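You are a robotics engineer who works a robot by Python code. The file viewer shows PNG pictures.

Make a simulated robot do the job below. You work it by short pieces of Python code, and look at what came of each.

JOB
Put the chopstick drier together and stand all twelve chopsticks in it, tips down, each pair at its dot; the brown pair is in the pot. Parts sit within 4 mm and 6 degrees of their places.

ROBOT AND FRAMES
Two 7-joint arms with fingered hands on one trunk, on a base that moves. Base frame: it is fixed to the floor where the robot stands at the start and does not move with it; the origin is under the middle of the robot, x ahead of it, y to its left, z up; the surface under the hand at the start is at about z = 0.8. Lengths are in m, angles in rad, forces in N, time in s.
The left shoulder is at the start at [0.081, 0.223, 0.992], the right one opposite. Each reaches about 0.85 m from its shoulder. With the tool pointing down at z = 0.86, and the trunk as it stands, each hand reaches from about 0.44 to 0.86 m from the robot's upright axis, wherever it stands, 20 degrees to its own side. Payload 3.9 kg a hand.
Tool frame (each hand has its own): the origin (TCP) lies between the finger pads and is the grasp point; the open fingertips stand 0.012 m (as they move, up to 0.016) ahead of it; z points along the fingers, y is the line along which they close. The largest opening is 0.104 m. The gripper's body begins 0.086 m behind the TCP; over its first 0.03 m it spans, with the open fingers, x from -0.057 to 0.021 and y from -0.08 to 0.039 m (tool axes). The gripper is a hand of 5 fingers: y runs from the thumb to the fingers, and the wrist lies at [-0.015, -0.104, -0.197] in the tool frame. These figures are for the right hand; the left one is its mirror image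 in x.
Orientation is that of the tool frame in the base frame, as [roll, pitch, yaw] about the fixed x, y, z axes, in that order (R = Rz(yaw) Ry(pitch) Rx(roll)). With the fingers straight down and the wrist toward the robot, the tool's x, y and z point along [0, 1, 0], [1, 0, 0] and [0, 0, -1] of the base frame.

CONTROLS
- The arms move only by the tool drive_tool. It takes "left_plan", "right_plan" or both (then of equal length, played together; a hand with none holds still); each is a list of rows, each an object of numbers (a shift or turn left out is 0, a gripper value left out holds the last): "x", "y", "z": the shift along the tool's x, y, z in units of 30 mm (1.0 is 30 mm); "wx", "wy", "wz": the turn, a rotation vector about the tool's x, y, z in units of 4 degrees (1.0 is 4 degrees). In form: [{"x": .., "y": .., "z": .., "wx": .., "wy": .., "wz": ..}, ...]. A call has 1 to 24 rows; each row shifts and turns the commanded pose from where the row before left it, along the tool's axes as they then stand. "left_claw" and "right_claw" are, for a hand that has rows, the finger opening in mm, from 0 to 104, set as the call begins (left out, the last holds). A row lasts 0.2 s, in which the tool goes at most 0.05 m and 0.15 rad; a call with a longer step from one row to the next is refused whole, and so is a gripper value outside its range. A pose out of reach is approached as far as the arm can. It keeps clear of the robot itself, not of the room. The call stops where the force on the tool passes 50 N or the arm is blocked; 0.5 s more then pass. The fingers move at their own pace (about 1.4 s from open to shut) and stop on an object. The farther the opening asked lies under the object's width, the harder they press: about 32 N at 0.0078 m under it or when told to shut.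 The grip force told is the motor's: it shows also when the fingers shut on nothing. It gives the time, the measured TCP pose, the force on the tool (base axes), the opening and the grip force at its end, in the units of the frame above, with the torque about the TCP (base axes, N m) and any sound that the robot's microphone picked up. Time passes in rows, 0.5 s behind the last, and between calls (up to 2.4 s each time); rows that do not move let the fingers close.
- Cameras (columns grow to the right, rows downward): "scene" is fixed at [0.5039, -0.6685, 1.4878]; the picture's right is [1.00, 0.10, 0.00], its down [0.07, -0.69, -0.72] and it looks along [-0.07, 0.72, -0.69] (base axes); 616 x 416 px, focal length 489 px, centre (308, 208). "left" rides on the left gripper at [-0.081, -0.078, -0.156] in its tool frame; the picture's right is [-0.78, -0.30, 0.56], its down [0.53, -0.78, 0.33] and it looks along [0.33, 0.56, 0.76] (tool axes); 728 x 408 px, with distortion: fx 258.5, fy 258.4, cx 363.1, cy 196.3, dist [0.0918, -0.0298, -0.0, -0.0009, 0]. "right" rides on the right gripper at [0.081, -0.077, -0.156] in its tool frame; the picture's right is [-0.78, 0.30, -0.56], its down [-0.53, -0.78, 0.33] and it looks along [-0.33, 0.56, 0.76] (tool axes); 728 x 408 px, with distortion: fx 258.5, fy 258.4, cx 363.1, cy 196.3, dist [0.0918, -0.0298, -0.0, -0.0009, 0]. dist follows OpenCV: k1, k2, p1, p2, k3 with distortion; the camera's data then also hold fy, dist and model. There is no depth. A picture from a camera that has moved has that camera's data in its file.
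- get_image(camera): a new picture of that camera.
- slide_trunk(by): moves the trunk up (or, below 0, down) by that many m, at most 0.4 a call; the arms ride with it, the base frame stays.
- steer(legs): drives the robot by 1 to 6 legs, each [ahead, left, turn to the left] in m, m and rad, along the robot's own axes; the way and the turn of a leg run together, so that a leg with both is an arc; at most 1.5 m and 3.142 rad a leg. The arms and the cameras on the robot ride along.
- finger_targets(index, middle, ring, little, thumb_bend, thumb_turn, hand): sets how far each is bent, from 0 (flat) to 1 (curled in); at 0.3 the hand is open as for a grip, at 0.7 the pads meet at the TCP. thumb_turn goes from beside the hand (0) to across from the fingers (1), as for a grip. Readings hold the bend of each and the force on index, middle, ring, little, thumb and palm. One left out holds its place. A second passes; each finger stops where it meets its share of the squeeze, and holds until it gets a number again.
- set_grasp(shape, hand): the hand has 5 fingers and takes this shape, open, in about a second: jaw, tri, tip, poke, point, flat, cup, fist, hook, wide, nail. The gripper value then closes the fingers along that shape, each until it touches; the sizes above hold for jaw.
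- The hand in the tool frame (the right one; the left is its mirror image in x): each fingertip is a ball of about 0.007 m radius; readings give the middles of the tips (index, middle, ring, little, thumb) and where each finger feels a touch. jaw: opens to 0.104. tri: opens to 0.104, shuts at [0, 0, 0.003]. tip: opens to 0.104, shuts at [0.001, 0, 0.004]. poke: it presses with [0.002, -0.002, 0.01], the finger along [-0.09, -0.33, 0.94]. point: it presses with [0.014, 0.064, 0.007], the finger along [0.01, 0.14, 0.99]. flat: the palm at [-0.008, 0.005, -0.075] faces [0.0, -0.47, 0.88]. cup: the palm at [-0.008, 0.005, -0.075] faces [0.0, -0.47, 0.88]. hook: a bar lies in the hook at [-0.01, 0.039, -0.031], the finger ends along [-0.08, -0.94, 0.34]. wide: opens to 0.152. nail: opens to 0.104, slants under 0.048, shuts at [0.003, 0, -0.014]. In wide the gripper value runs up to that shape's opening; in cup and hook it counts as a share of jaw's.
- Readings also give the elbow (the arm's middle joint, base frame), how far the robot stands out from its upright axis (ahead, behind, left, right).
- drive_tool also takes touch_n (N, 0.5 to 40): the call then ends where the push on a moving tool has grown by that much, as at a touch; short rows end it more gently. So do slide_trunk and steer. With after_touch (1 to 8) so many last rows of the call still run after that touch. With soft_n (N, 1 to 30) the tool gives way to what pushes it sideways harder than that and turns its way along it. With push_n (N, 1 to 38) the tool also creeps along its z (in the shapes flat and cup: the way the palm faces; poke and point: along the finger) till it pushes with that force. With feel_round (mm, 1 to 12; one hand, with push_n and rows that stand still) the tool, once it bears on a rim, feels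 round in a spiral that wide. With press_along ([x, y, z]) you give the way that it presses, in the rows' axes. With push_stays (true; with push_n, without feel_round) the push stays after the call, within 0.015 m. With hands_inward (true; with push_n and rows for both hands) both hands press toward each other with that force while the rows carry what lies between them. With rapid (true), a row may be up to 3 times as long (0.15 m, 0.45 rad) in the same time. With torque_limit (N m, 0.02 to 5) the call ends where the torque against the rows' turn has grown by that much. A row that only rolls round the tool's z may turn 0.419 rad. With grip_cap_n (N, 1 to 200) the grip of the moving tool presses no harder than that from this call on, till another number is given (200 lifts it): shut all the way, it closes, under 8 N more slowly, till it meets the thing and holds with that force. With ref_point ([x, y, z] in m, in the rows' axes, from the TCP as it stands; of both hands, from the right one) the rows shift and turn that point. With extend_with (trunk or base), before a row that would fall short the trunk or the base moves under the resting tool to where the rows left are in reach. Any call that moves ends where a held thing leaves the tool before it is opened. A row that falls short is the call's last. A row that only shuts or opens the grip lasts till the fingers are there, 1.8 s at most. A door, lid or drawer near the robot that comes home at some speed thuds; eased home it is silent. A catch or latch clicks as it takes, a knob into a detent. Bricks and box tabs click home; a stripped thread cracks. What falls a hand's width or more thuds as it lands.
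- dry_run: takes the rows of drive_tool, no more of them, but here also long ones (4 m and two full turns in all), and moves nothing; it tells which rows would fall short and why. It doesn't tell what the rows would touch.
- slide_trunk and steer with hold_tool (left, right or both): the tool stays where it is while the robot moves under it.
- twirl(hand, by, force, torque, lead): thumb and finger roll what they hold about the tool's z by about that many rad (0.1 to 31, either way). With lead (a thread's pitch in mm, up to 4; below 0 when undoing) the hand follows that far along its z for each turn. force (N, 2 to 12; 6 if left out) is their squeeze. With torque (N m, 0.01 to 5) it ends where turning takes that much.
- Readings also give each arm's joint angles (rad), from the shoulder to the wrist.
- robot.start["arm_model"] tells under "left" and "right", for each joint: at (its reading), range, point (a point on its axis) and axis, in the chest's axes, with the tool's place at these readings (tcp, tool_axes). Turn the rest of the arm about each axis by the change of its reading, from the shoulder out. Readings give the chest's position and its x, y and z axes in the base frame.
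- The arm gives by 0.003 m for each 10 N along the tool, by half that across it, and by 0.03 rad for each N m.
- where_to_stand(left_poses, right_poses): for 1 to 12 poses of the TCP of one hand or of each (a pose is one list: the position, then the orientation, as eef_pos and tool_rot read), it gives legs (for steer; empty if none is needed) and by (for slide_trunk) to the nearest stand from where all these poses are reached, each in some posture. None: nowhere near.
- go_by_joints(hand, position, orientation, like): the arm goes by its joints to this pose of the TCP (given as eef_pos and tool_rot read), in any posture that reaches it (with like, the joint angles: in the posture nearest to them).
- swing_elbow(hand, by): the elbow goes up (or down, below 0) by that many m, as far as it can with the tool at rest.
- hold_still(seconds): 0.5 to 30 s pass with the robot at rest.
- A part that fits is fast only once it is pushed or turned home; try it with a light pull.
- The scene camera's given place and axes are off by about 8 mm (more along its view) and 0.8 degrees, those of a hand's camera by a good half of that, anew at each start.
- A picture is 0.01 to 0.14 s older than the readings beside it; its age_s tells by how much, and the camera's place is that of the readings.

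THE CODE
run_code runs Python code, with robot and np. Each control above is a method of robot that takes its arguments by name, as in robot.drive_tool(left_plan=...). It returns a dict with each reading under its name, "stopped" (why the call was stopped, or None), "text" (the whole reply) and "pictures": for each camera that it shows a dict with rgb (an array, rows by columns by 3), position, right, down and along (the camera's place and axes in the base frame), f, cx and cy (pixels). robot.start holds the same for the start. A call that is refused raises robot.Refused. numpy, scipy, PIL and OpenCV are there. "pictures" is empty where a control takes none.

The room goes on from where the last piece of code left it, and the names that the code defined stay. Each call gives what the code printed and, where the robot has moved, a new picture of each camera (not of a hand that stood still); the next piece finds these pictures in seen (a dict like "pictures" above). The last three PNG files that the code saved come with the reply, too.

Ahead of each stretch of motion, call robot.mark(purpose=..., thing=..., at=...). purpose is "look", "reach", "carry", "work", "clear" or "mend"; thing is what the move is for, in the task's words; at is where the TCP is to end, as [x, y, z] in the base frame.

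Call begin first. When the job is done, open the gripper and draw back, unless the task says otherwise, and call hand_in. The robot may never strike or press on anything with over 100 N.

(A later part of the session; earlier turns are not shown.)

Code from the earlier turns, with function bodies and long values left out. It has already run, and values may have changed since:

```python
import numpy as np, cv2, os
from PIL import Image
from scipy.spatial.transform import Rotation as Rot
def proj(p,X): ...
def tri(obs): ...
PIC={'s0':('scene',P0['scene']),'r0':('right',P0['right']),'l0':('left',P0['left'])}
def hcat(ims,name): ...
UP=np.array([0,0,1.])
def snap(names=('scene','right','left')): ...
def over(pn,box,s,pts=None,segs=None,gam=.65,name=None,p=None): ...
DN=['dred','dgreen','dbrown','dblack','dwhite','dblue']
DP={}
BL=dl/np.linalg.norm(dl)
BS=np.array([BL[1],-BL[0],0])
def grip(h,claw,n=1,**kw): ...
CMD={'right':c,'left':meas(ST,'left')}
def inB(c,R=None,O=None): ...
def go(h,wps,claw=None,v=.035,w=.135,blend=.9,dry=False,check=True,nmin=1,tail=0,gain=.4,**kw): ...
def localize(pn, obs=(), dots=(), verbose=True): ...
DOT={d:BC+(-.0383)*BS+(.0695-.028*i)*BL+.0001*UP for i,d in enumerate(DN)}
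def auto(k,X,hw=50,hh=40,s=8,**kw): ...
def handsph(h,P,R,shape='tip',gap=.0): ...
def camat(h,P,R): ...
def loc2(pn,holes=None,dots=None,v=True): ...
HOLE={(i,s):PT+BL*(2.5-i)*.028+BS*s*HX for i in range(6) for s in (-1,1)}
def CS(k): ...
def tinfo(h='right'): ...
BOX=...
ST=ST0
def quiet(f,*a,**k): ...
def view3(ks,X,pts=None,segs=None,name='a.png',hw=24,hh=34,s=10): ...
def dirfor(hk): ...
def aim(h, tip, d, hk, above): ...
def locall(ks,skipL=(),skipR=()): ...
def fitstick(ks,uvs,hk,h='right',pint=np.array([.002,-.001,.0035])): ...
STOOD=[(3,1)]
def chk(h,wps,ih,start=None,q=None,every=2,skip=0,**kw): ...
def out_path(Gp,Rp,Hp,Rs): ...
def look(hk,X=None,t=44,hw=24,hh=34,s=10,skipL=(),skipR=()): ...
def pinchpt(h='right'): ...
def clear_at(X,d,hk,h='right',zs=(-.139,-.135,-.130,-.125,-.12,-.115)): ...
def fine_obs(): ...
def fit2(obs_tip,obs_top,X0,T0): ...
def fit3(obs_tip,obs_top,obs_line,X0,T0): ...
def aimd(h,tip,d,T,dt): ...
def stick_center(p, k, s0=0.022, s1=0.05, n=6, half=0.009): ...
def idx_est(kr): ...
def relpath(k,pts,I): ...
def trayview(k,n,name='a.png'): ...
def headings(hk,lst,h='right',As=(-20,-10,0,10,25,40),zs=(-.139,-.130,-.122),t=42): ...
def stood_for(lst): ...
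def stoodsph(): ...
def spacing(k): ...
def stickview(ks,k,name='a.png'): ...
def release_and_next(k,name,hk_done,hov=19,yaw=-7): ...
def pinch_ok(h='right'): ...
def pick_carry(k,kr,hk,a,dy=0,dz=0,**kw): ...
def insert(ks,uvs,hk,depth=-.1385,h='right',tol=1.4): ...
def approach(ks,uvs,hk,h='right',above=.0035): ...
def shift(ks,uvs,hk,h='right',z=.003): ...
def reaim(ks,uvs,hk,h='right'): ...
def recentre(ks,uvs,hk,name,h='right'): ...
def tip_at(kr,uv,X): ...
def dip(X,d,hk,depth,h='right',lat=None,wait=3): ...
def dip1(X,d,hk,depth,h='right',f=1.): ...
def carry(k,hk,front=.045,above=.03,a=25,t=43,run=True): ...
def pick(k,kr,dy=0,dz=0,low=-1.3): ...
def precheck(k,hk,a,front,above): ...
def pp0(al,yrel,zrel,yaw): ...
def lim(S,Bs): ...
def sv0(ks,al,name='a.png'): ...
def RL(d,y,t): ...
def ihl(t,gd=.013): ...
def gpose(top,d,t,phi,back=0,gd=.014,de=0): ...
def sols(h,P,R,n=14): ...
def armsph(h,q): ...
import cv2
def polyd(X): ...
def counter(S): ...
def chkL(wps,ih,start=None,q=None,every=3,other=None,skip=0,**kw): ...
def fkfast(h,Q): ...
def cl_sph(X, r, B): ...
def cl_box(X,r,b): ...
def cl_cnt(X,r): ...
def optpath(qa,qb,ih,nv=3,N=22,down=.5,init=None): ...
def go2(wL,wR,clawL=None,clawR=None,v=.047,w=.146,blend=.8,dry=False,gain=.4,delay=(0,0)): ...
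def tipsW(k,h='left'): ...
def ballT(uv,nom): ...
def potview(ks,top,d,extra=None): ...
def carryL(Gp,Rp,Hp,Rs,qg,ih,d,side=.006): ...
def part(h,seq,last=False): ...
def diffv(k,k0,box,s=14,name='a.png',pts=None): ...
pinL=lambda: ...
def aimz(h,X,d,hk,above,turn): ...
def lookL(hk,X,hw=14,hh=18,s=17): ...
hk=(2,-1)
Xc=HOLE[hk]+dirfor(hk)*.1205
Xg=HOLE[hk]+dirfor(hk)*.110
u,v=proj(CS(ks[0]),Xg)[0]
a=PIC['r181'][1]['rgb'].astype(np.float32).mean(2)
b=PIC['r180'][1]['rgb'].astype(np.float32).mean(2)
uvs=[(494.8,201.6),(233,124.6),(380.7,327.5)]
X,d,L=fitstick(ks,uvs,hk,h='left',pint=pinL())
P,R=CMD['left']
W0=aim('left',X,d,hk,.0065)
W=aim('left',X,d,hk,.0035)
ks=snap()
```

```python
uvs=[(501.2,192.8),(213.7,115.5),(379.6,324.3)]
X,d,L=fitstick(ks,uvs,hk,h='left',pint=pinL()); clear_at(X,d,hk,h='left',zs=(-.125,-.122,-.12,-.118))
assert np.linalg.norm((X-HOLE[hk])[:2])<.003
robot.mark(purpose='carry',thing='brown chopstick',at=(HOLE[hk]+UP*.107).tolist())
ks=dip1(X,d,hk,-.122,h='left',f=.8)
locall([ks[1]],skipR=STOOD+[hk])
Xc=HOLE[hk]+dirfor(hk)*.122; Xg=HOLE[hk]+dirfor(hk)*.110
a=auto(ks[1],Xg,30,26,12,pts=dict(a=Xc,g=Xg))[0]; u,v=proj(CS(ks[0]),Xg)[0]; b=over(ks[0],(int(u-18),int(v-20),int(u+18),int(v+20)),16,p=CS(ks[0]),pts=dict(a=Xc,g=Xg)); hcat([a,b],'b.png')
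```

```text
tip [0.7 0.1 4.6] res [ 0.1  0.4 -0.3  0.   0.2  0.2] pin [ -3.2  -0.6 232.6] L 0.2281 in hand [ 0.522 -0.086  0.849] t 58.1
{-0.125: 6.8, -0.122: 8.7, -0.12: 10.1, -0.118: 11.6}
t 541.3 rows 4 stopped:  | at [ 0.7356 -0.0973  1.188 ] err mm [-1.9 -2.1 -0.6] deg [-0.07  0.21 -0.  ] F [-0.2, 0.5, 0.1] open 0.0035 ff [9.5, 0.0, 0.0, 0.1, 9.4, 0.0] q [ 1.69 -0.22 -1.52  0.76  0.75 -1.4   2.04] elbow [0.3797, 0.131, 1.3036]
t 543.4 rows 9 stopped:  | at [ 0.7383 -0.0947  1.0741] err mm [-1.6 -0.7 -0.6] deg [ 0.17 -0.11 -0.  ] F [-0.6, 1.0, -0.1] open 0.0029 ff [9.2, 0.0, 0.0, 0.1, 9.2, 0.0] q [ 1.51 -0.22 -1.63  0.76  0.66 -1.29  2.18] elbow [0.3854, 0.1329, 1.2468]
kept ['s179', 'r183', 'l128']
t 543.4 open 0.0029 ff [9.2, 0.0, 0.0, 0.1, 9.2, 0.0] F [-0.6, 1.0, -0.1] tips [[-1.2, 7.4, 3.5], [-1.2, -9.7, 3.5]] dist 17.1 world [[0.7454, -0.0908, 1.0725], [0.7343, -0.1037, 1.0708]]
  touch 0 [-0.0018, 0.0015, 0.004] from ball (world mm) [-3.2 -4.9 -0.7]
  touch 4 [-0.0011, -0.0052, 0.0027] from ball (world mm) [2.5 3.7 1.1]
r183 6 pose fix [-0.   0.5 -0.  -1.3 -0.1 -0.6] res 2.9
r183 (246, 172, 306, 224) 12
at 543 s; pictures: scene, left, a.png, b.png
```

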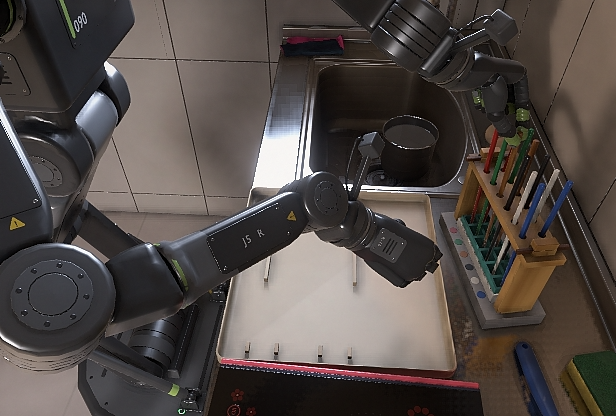

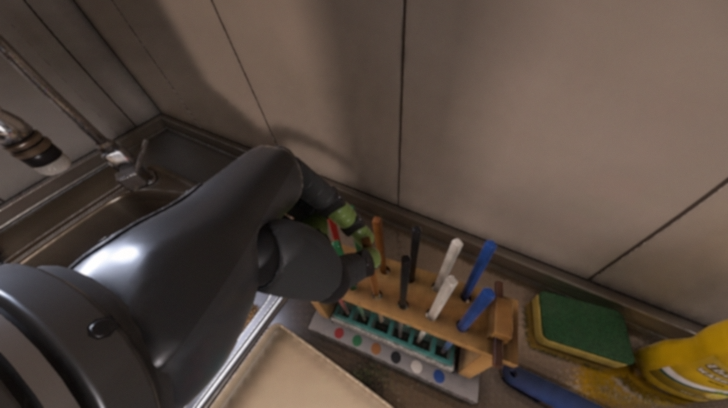

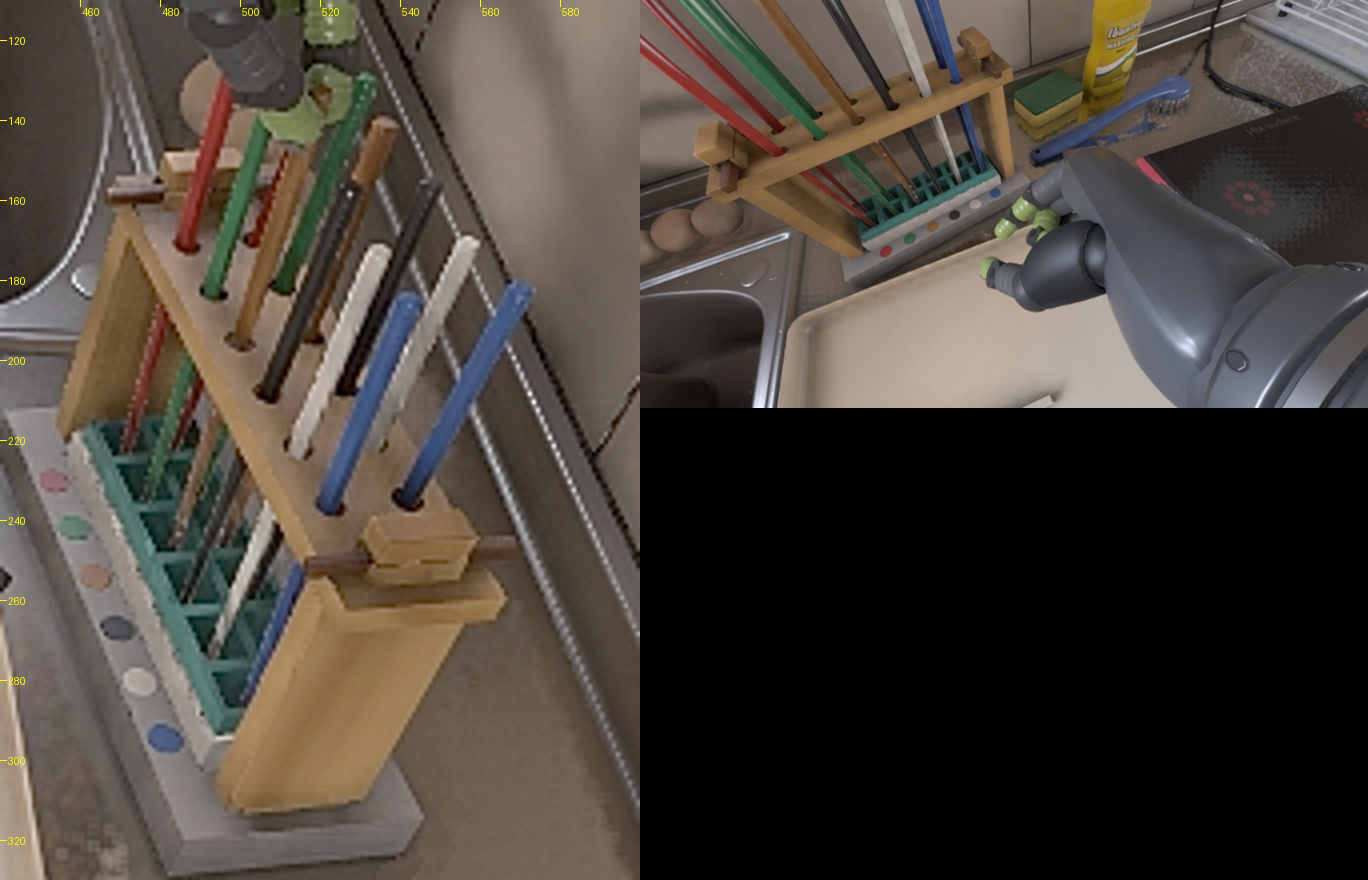

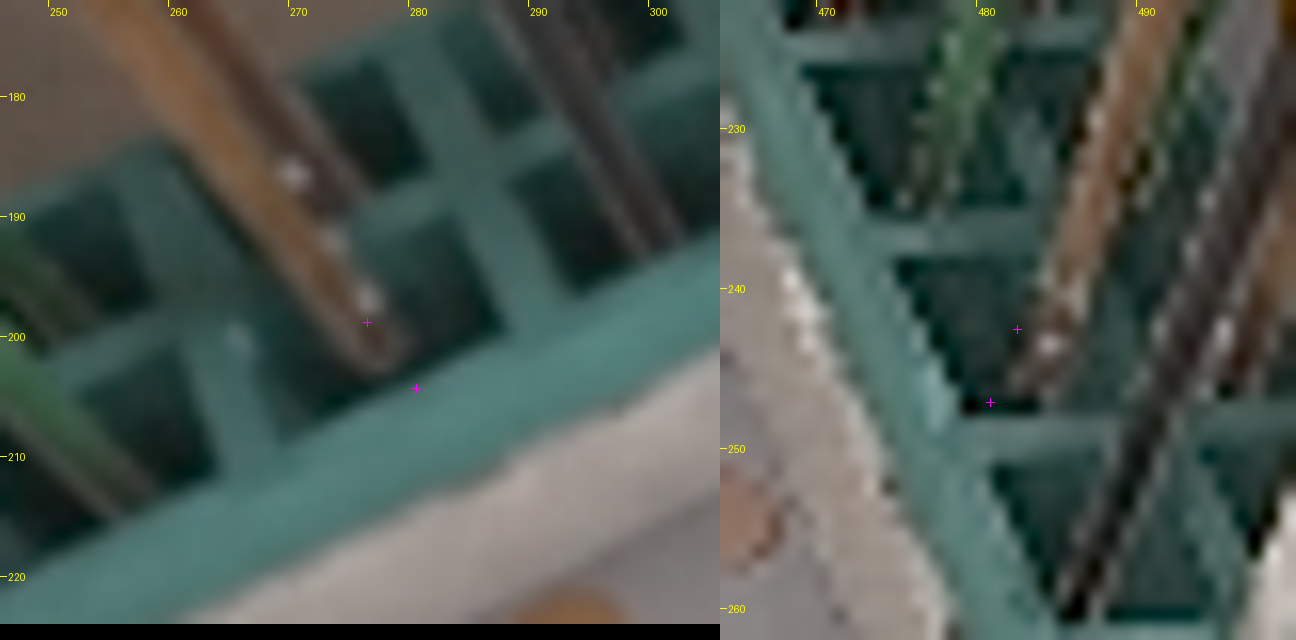

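```python
Xt,res=tri([(CS(ks[0]),np.array((483.3,246.3))),(CS(ks[1]),np.array((277.3,202.)))]); print(inB(Xt,O=HOLE[hk]),res)
P,R=CMD['left']; U=(P+UP*.025+np.array([-.005,.001,0]),R,.02); U2=(P+UP*.045+np.array([-.05,.015,0]),R,.03); E_=(np.array([.60,-.01,1.12]),R,.03)
STOOD.append(hk); seqL,trL=chkL([U,U2,E_],None,v=.04,w=.14,blend=.7,skip=1,every=2); STOOD.pop()
cam=camat('left',*E_[:2]); print(proj(cam,[HOLE[(0,1)]+UP*.1,HOLE[(5,1)]+UP*.1,HOLE[(0,-1)]-UP*.12,HOLE[(5,-1)]-UP*.12]).round())
```

```text
[   6.9    2.4 -122.4] [ 0.2545 -0.2851  0.1853  0.1847]
0 [ 0.738 -0.094  1.081] tip None [ 1.52 -0.22 -1.62  0.76  0.67 -1.29  2.17] el [0.39 0.13 1.25] e 0.000
2 [ 0.714 -0.087  1.108] tip None [ 1.57 -0.13 -1.6   0.97  0.68 -1.42  2.22] el [0.39 0.16 1.27] e 0.000
4 [ 0.669 -0.064  1.12 ] tip None [ 1.59  0.02 -1.6   1.3   0.69 -1.57  2.32] el [0.4  0.21 1.27] e 0.000
6 [ 0.627 -0.031  1.12 ] tip None [ 1.6   0.15 -1.59  1.58  0.69 -1.68  2.41] el [0.4  0.25 1.27] e 0.000
8 [ 0.6  -0.01  1.12] tip None [ 1.6   0.23 -1.59  1.74  0.7  -1.74  2.46] el [0.39 0.28 1.27] e 0.000
rows 9 maxstep 0.17 err 0.000 {'tap': 0.242, 'pot': 0.486, 'counter': 0.261, 'tray': 0.245, 'drier': 0.094, 'other': 0.074, 'stood': 0.025}
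[[462. 173.]
 [619. 201.]
 [434. 273.]
 [528. 303.]]
at 543 s; pictures: none, as the robot has not moved
```

```python
robot.mark(purpose='clear',thing='brown chopstick',at=E_[0].tolist())
grip('left',17,n=1); STOOD.append(hk)
ks=snap(['scene','right']); hcat([over(ks[0],(440,100,600,330),4,p=CS(ks[0])),over(ks[1],(40,0,400,290),3)],'a.png')
```

```text
t 545.2 stopped: None open 0.0147 grip 0.2 ff [0.1, 0.0, 0.1, 0.0, 0.0, 0.1] F [0.3, 0.6, 1.1] 
  tips [[-0.001, 0.0144, 0.0051], [0.01, -0.0045, -0.0475], [0.0004, -0.0163, 0.0028]] {}
kept ['s180', 'r184']
at 545 s; pictures: scene, left, a.png
```

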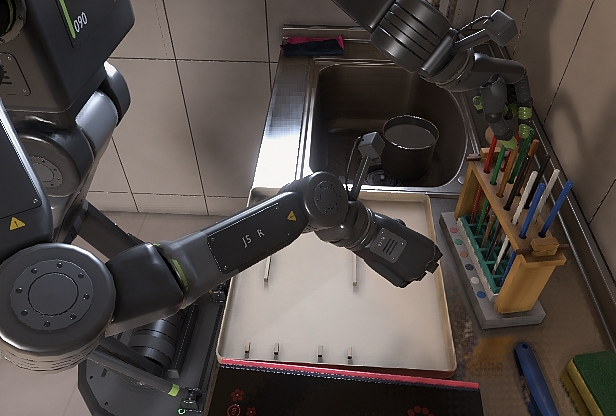

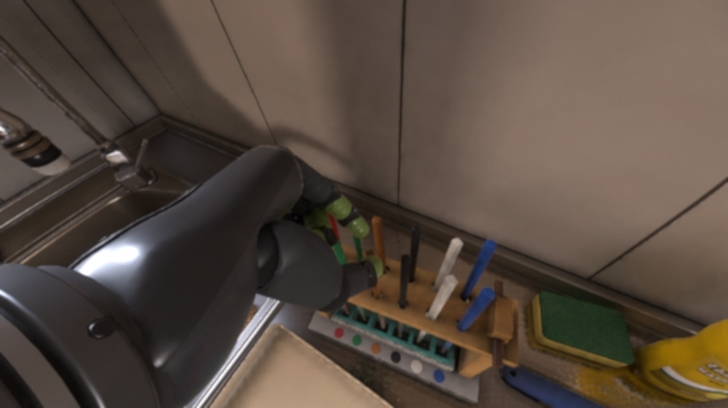

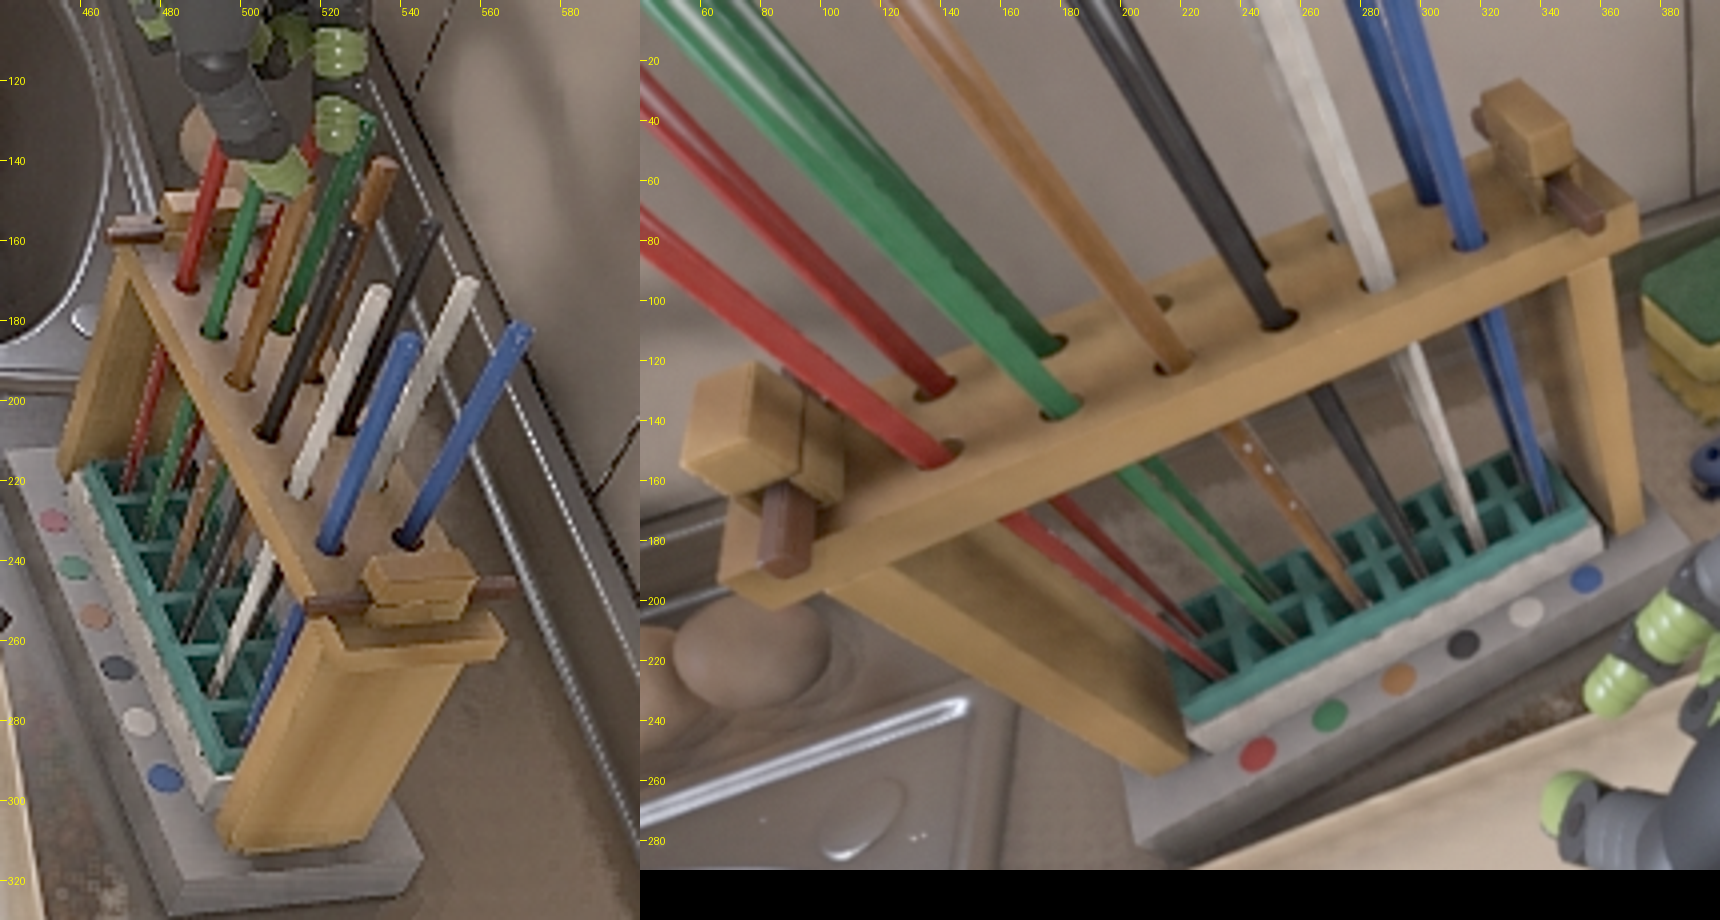

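```python
go('left',[U,U2],v=.04,blend=.6)
PR,RR=CMD['right']; EL=(np.array([.575,.03,1.12]),CMD['left'][1],.03); ER=(np.array([.545,-.225,.945]),RR,.025)
seq_,tr_=chkL([EL],None,v=.04,w=.14,blend=.7,every=9,other=np.r_[handsph('right',*ER[:2],gap=.07),handsph('right',PR,RR,gap=.04)]); chk('right',[ER],None,v=.04,w=.14,blend=.7,every=9)
print(proj(camat('right',*ER[:2]),[HOLE[(0,-1)]+UP*.1,HOLE[(5,-1)]+UP*.1,HOLE[(5,-1)]-UP*.14]).round())
robot.mark(purpose='clear',thing='chopstick drier',at=EL[0].tolist())
go2([EL],[ER],clawL=70,clawR=70,v=.04,blend=.7)
ks=snap(); over(ks[0],(425,100,600,335),5,p=CS(ks[0]),name='a.png')
```

```text
t 546.7 rows 5 stopped:  | at [ 0.6885 -0.0792  1.1186] err mm [-0.8  0.1 -0.8] deg [ 0.06 -0.1  -0.  ] F [0.0, -0.5, -0.7] open 0.0147 ff [0.0, 0.0, 0.1, 0.0, 0.0, 0.1] q [ 1.58 -0.05 -1.59  1.17  0.67 -1.51  2.28] elbow [0.3944, 0.1882, 1.2733]
0 [ 0.681 -0.072  1.119] tip None [ 1.58 -0.02 -1.59  1.22  0.67 -1.53  2.3 ] el [0.4  0.19 1.27] e 0.000
6 [0.575 0.03  1.12 ] tip None [ 1.58  0.36 -1.59  1.92  0.69 -1.78  2.49] el [0.38 0.32 1.27] e 0.000
rows 7 maxstep 0.15 err 0.000 {'tap': 0.237, 'pot': 0.469, 'counter': 0.299, 'tray': 0.278, 'drier': 0.129, 'other': 0.091, 'stood': 0.058}
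0 [ 0.621 -0.175  0.915] tip None [ 0.87  0.82 -1.29  1.7   0.3  -0.8   2.12] el [ 0.26 -0.45  1.12] e 0.000
5 [ 0.545 -0.225  0.945] tip None [ 0.79  1.11 -1.26  2.02  0.27 -0.82  2.2 ] el [ 0.19 -0.51  1.16] e 0.000
rows 6 maxstep 0.08 err 0.000 {'hand-tray': 0.07, 'hand-hob': 0.093, 'hand-drier': 0.098, 'hand-tenL': 0.168, 'hand-tenR': 0.094, 'hand-other': 0.072, 'hand-stood': 0.111}
[[ -9.  19.]
 [198. -47.]
 [302. 166.]]
left t 549.4 None [0.575  0.0298 1.1213] err [ 0.  -0.2  1.3] F [-0.9, 0.6, 0.0] open 0.0693 q [ 1.6   0.36 -1.59  1.92  0.7  -1.78  2.5 ]
right t 549.4 None [ 0.5444 -0.2228  0.9466] err [-0.6  2.2  1.6] F [-0.6, 0.1, 0.4] open 0.0696 q [ 0.77  1.11 -1.23  2.04  0.29 -0.83  2.18]
kept ['s181', 'r185', 'l129']
at 549 s; pictures: scene, right, left, a.png
```

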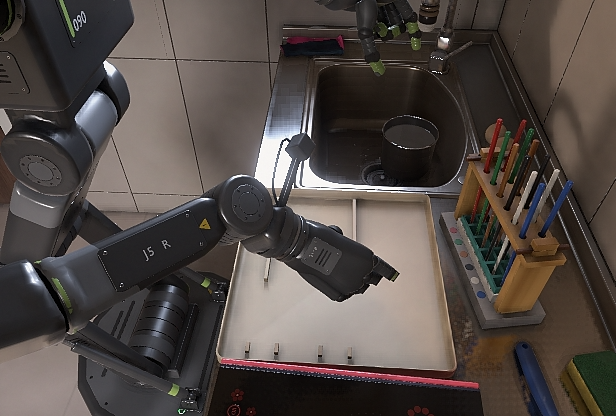

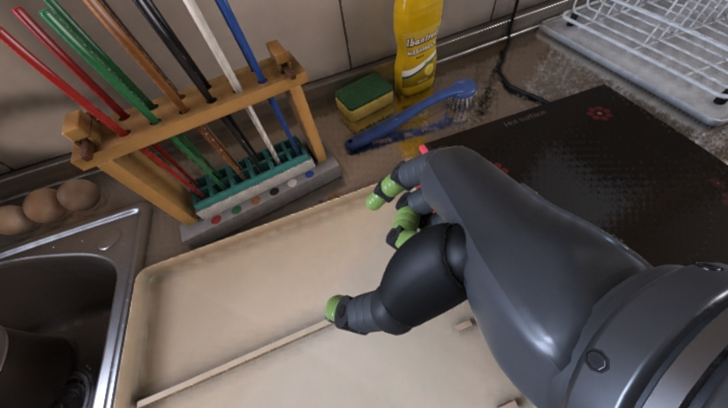

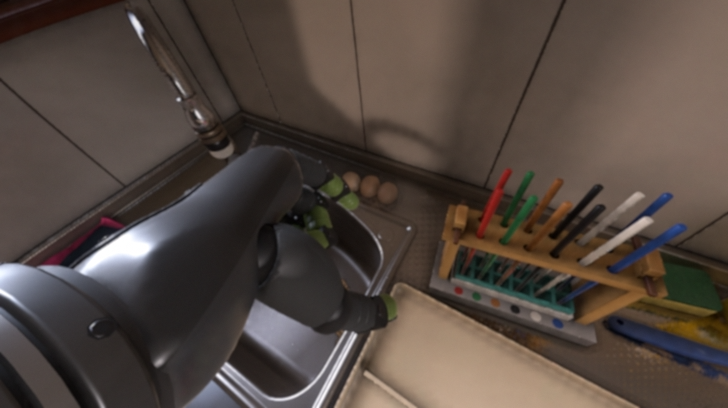

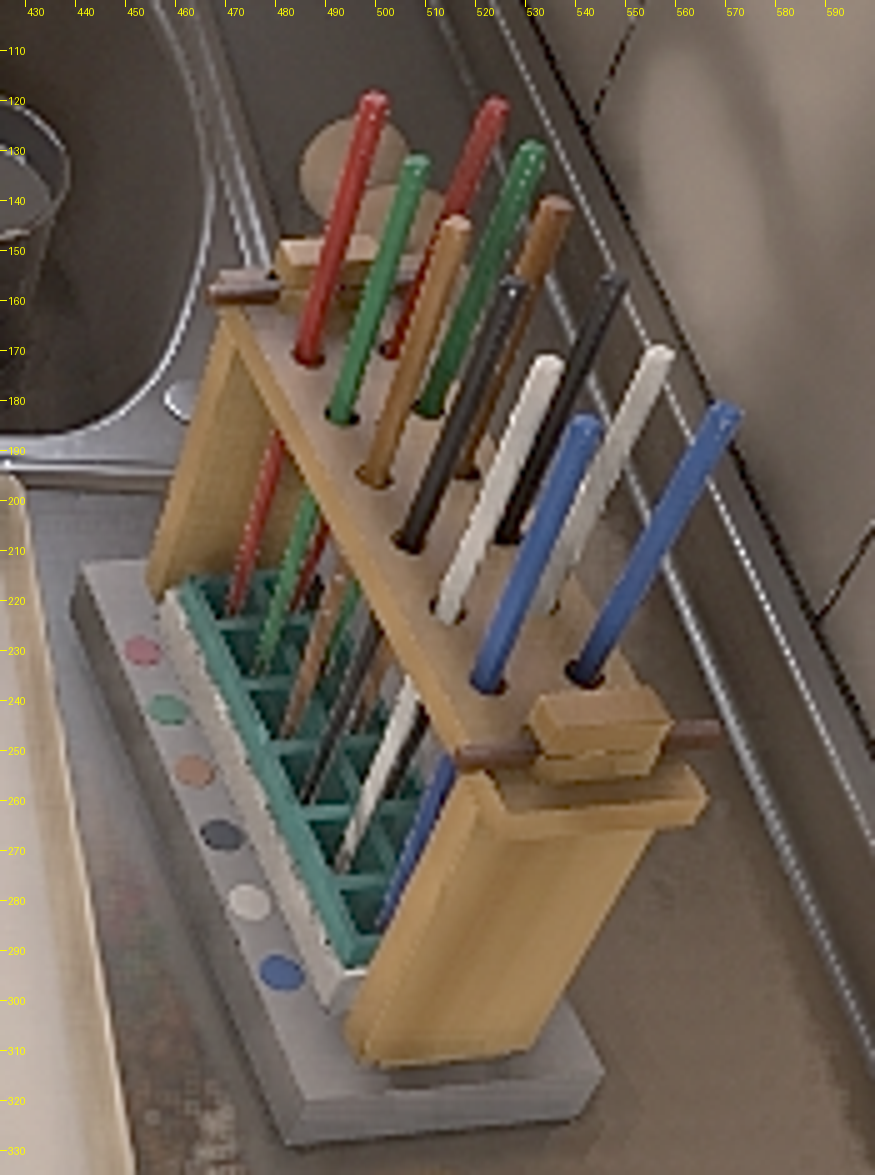

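```python
quiet(locall,[ks[1]],STOOD,STOOD)
try: loc2(ks[2],holes=[],v=False)
except Exception as e: print('left fit',e)
over(ks[2],(420,155,720,355),5,name='a.png',pts={n:DOT[n] for n in DN})
over(ks[1],(0,0,360,260),4,name='b.png')
hcat([Image.fromarray(PIC['s0'][1]['rgb']).resize((924,624)),Image.fromarray(PIC[ks[0]][1]['rgb']).resize((924,624))],'c.png')
```

```text
l129 5 pose fix [-1.3  0.4 -0.6 -0.3 -1.9 -0. ] res 4.1
at 549 s; pictures: a.png, b.png, c.png
```

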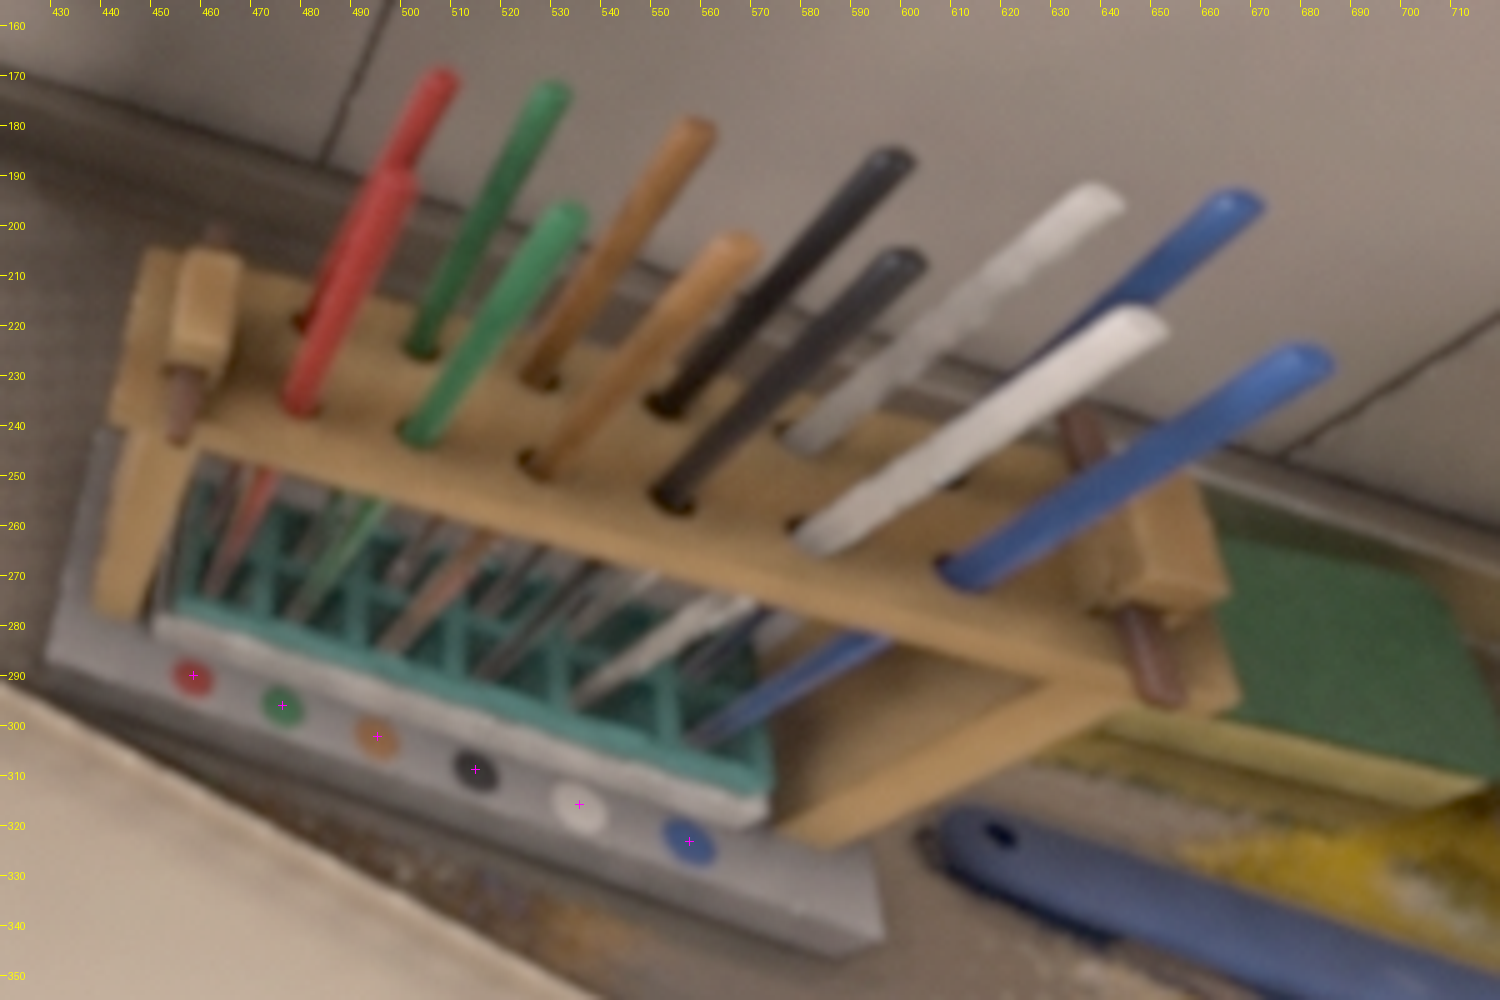

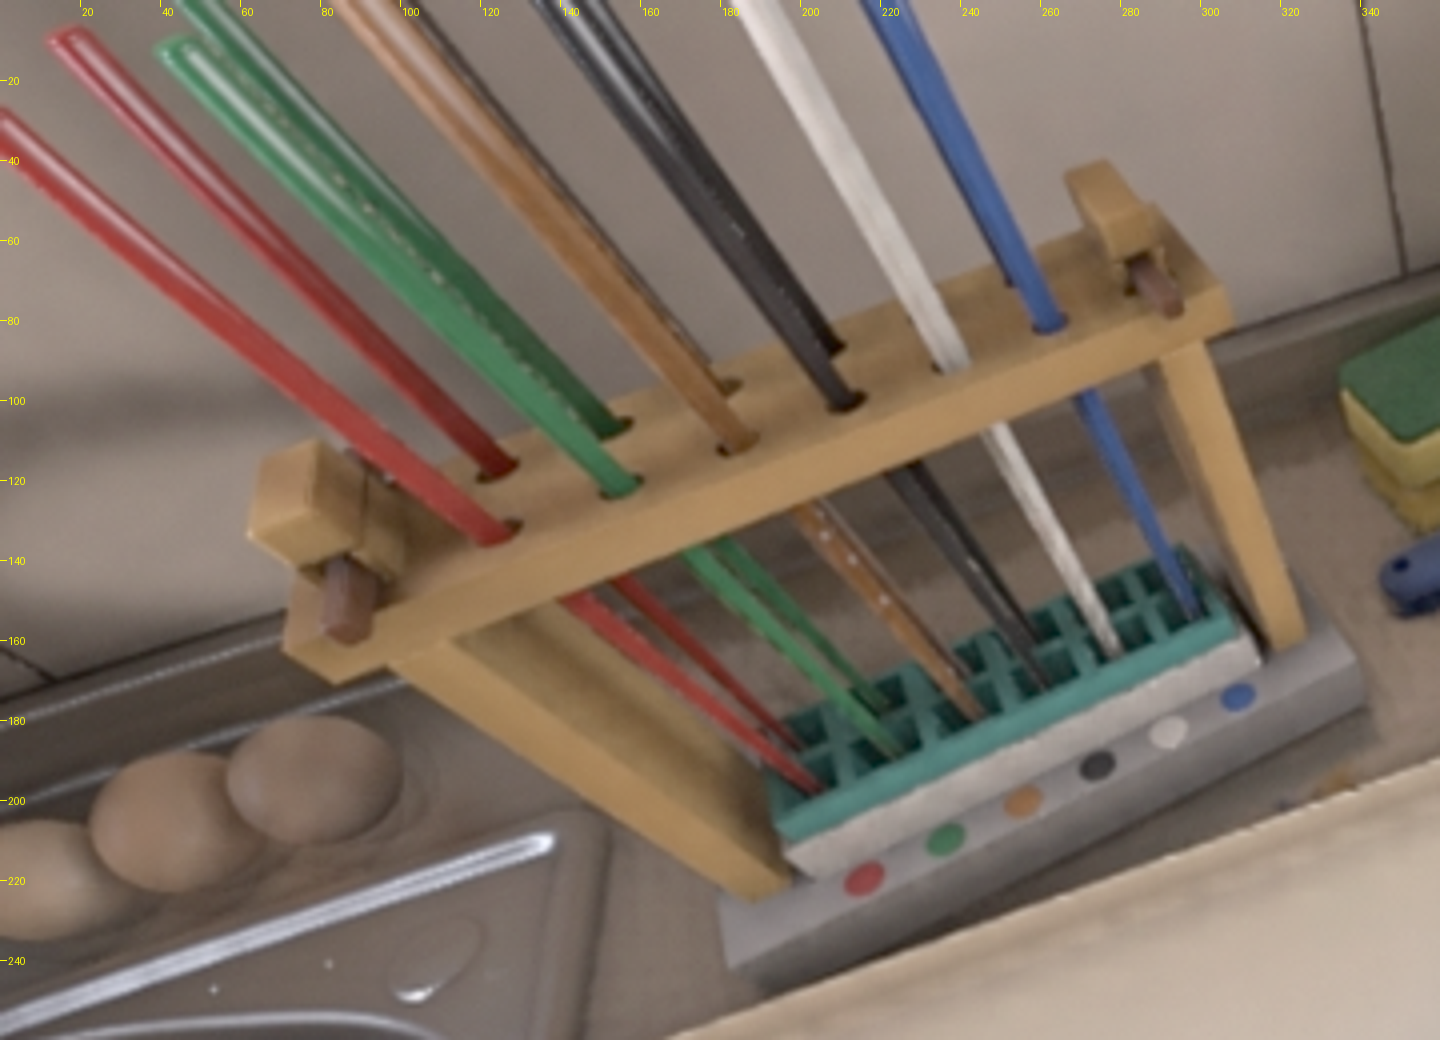

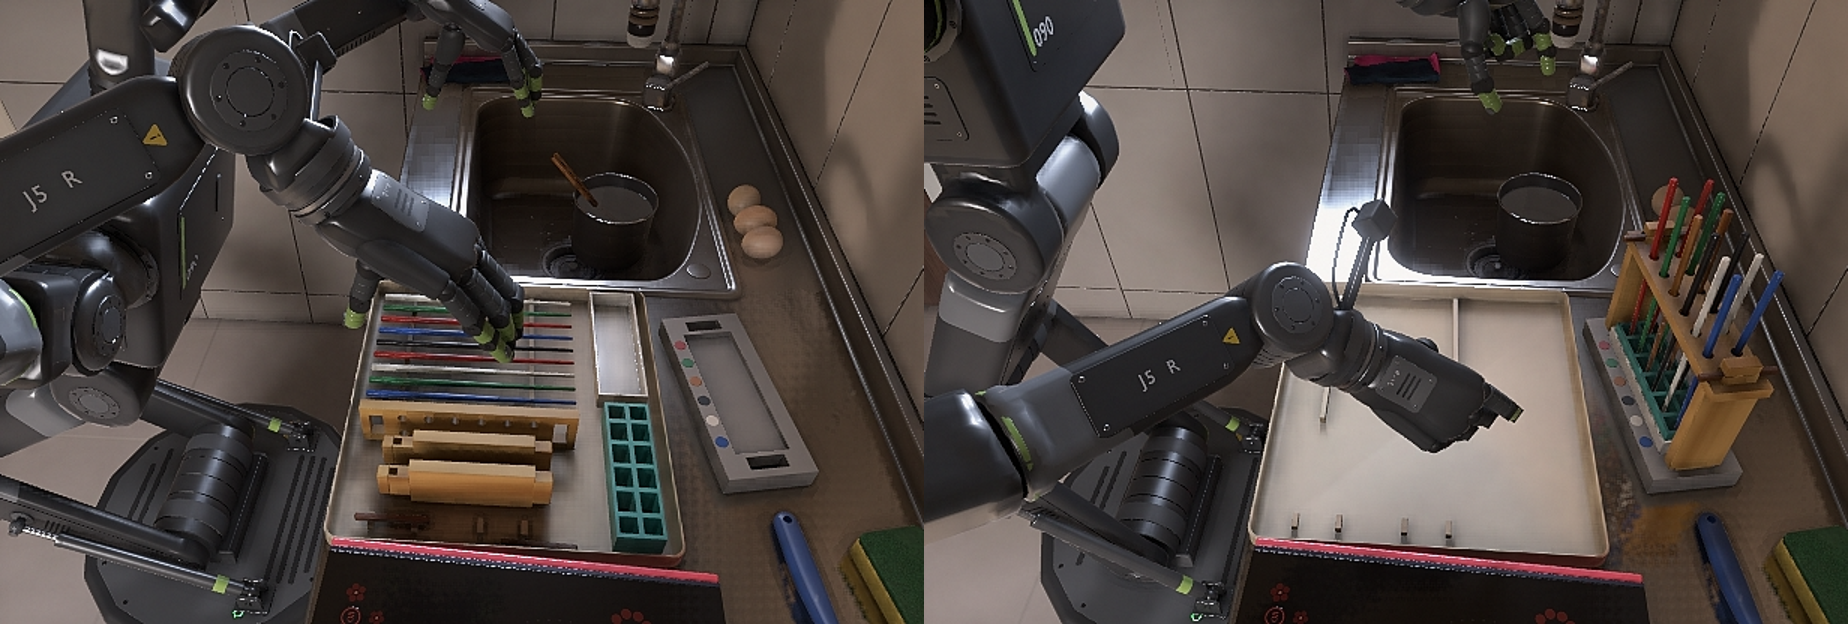

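```python
sv=lambda x,y:(425+x/5,100+y/5); lv=lambda x,y:(420+x/5,155+y/5)
tops={(0,-1):(sv(375,98),lv(397,177)),(0,1):(sv(497,103),lv(444,77)),(1,-1):(sv(417,161),lv(569,211)),(1,1):(sv(533,147),lv(553,91)),(2,-1):(sv(456,221),lv(741,243)),(2,1):(sv(556,203),lv(697,128)),
(3,-1):(sv(513,283),lv(905,258)),(3,1):(sv(614,280),lv(893,157)),(4,-1):(sv(550,361),lv(1142,319)),(4,1):(sv(660,352),lv(1100,195)),(5,-1):(sv(586,422),lv(1307,357)),(5,1):(sv(726,410),lv(1240,201))}
for k,(a,b) in tops.items():
    X,res=tri([(CS(ks[0]),np.array(a)),(CS(ks[2]),np.array(b))]); print(k,inB(X,O=HOLE[k]),np.abs(res).max().round(1))
for nm,box,ends in (('L',BOX['tenL'],[(sv(210,293),lv(179,437))]),('R',BOX['tenR'],[(sv(459,757),lv(1167,697)),(sv(719,729),lv(1075,412))])):
    for a,b in ends:
        X,res=tri([(CS(ks[0]),np.array(a)),(CS(ks[2]),np.array(b))]); print('pin',nm,inB(X,O=box[0]),np.abs(res).max().round(1))
```

```text
(0, -1) [-4.1  3.9 98.5] 0.6
(0, 1) [ 1.4 -3.5 98.9] 0.2
(1, -1) [-4.1  0.6 98.4] 0.5
(1, 1) [ 3.2  3.3 98.4] 0.2
(2, -1) [-4.5  0.1 99. ] 0.6
(2, 1) [-1.3  5.4 98.6] 0.4
(3, -1) [ 0.7  1.6 98. ] 0.6
(3, 1) [ 0.5  0.1 97.9] 0.5
(4, -1) [-4.  -3.3 99. ] 0.5
(4, 1) [-1.8 -2.9 99.1] 0.5
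(5, -1) [-4.5  1.9 98.2] 0.4
(5, 1) [ 4.9  2.5 98. ] 0.2
pin L [-37.1  -0.3  -4.3] 0.5
pin R [-35.7  -0.1  -4.5] 0.7
pin R [37.8  1.8 -4.6] 0.1
at 549 s; pictures: none, as the robot has not moved
```

Request:
hand_in()

```text
Handed in.
```

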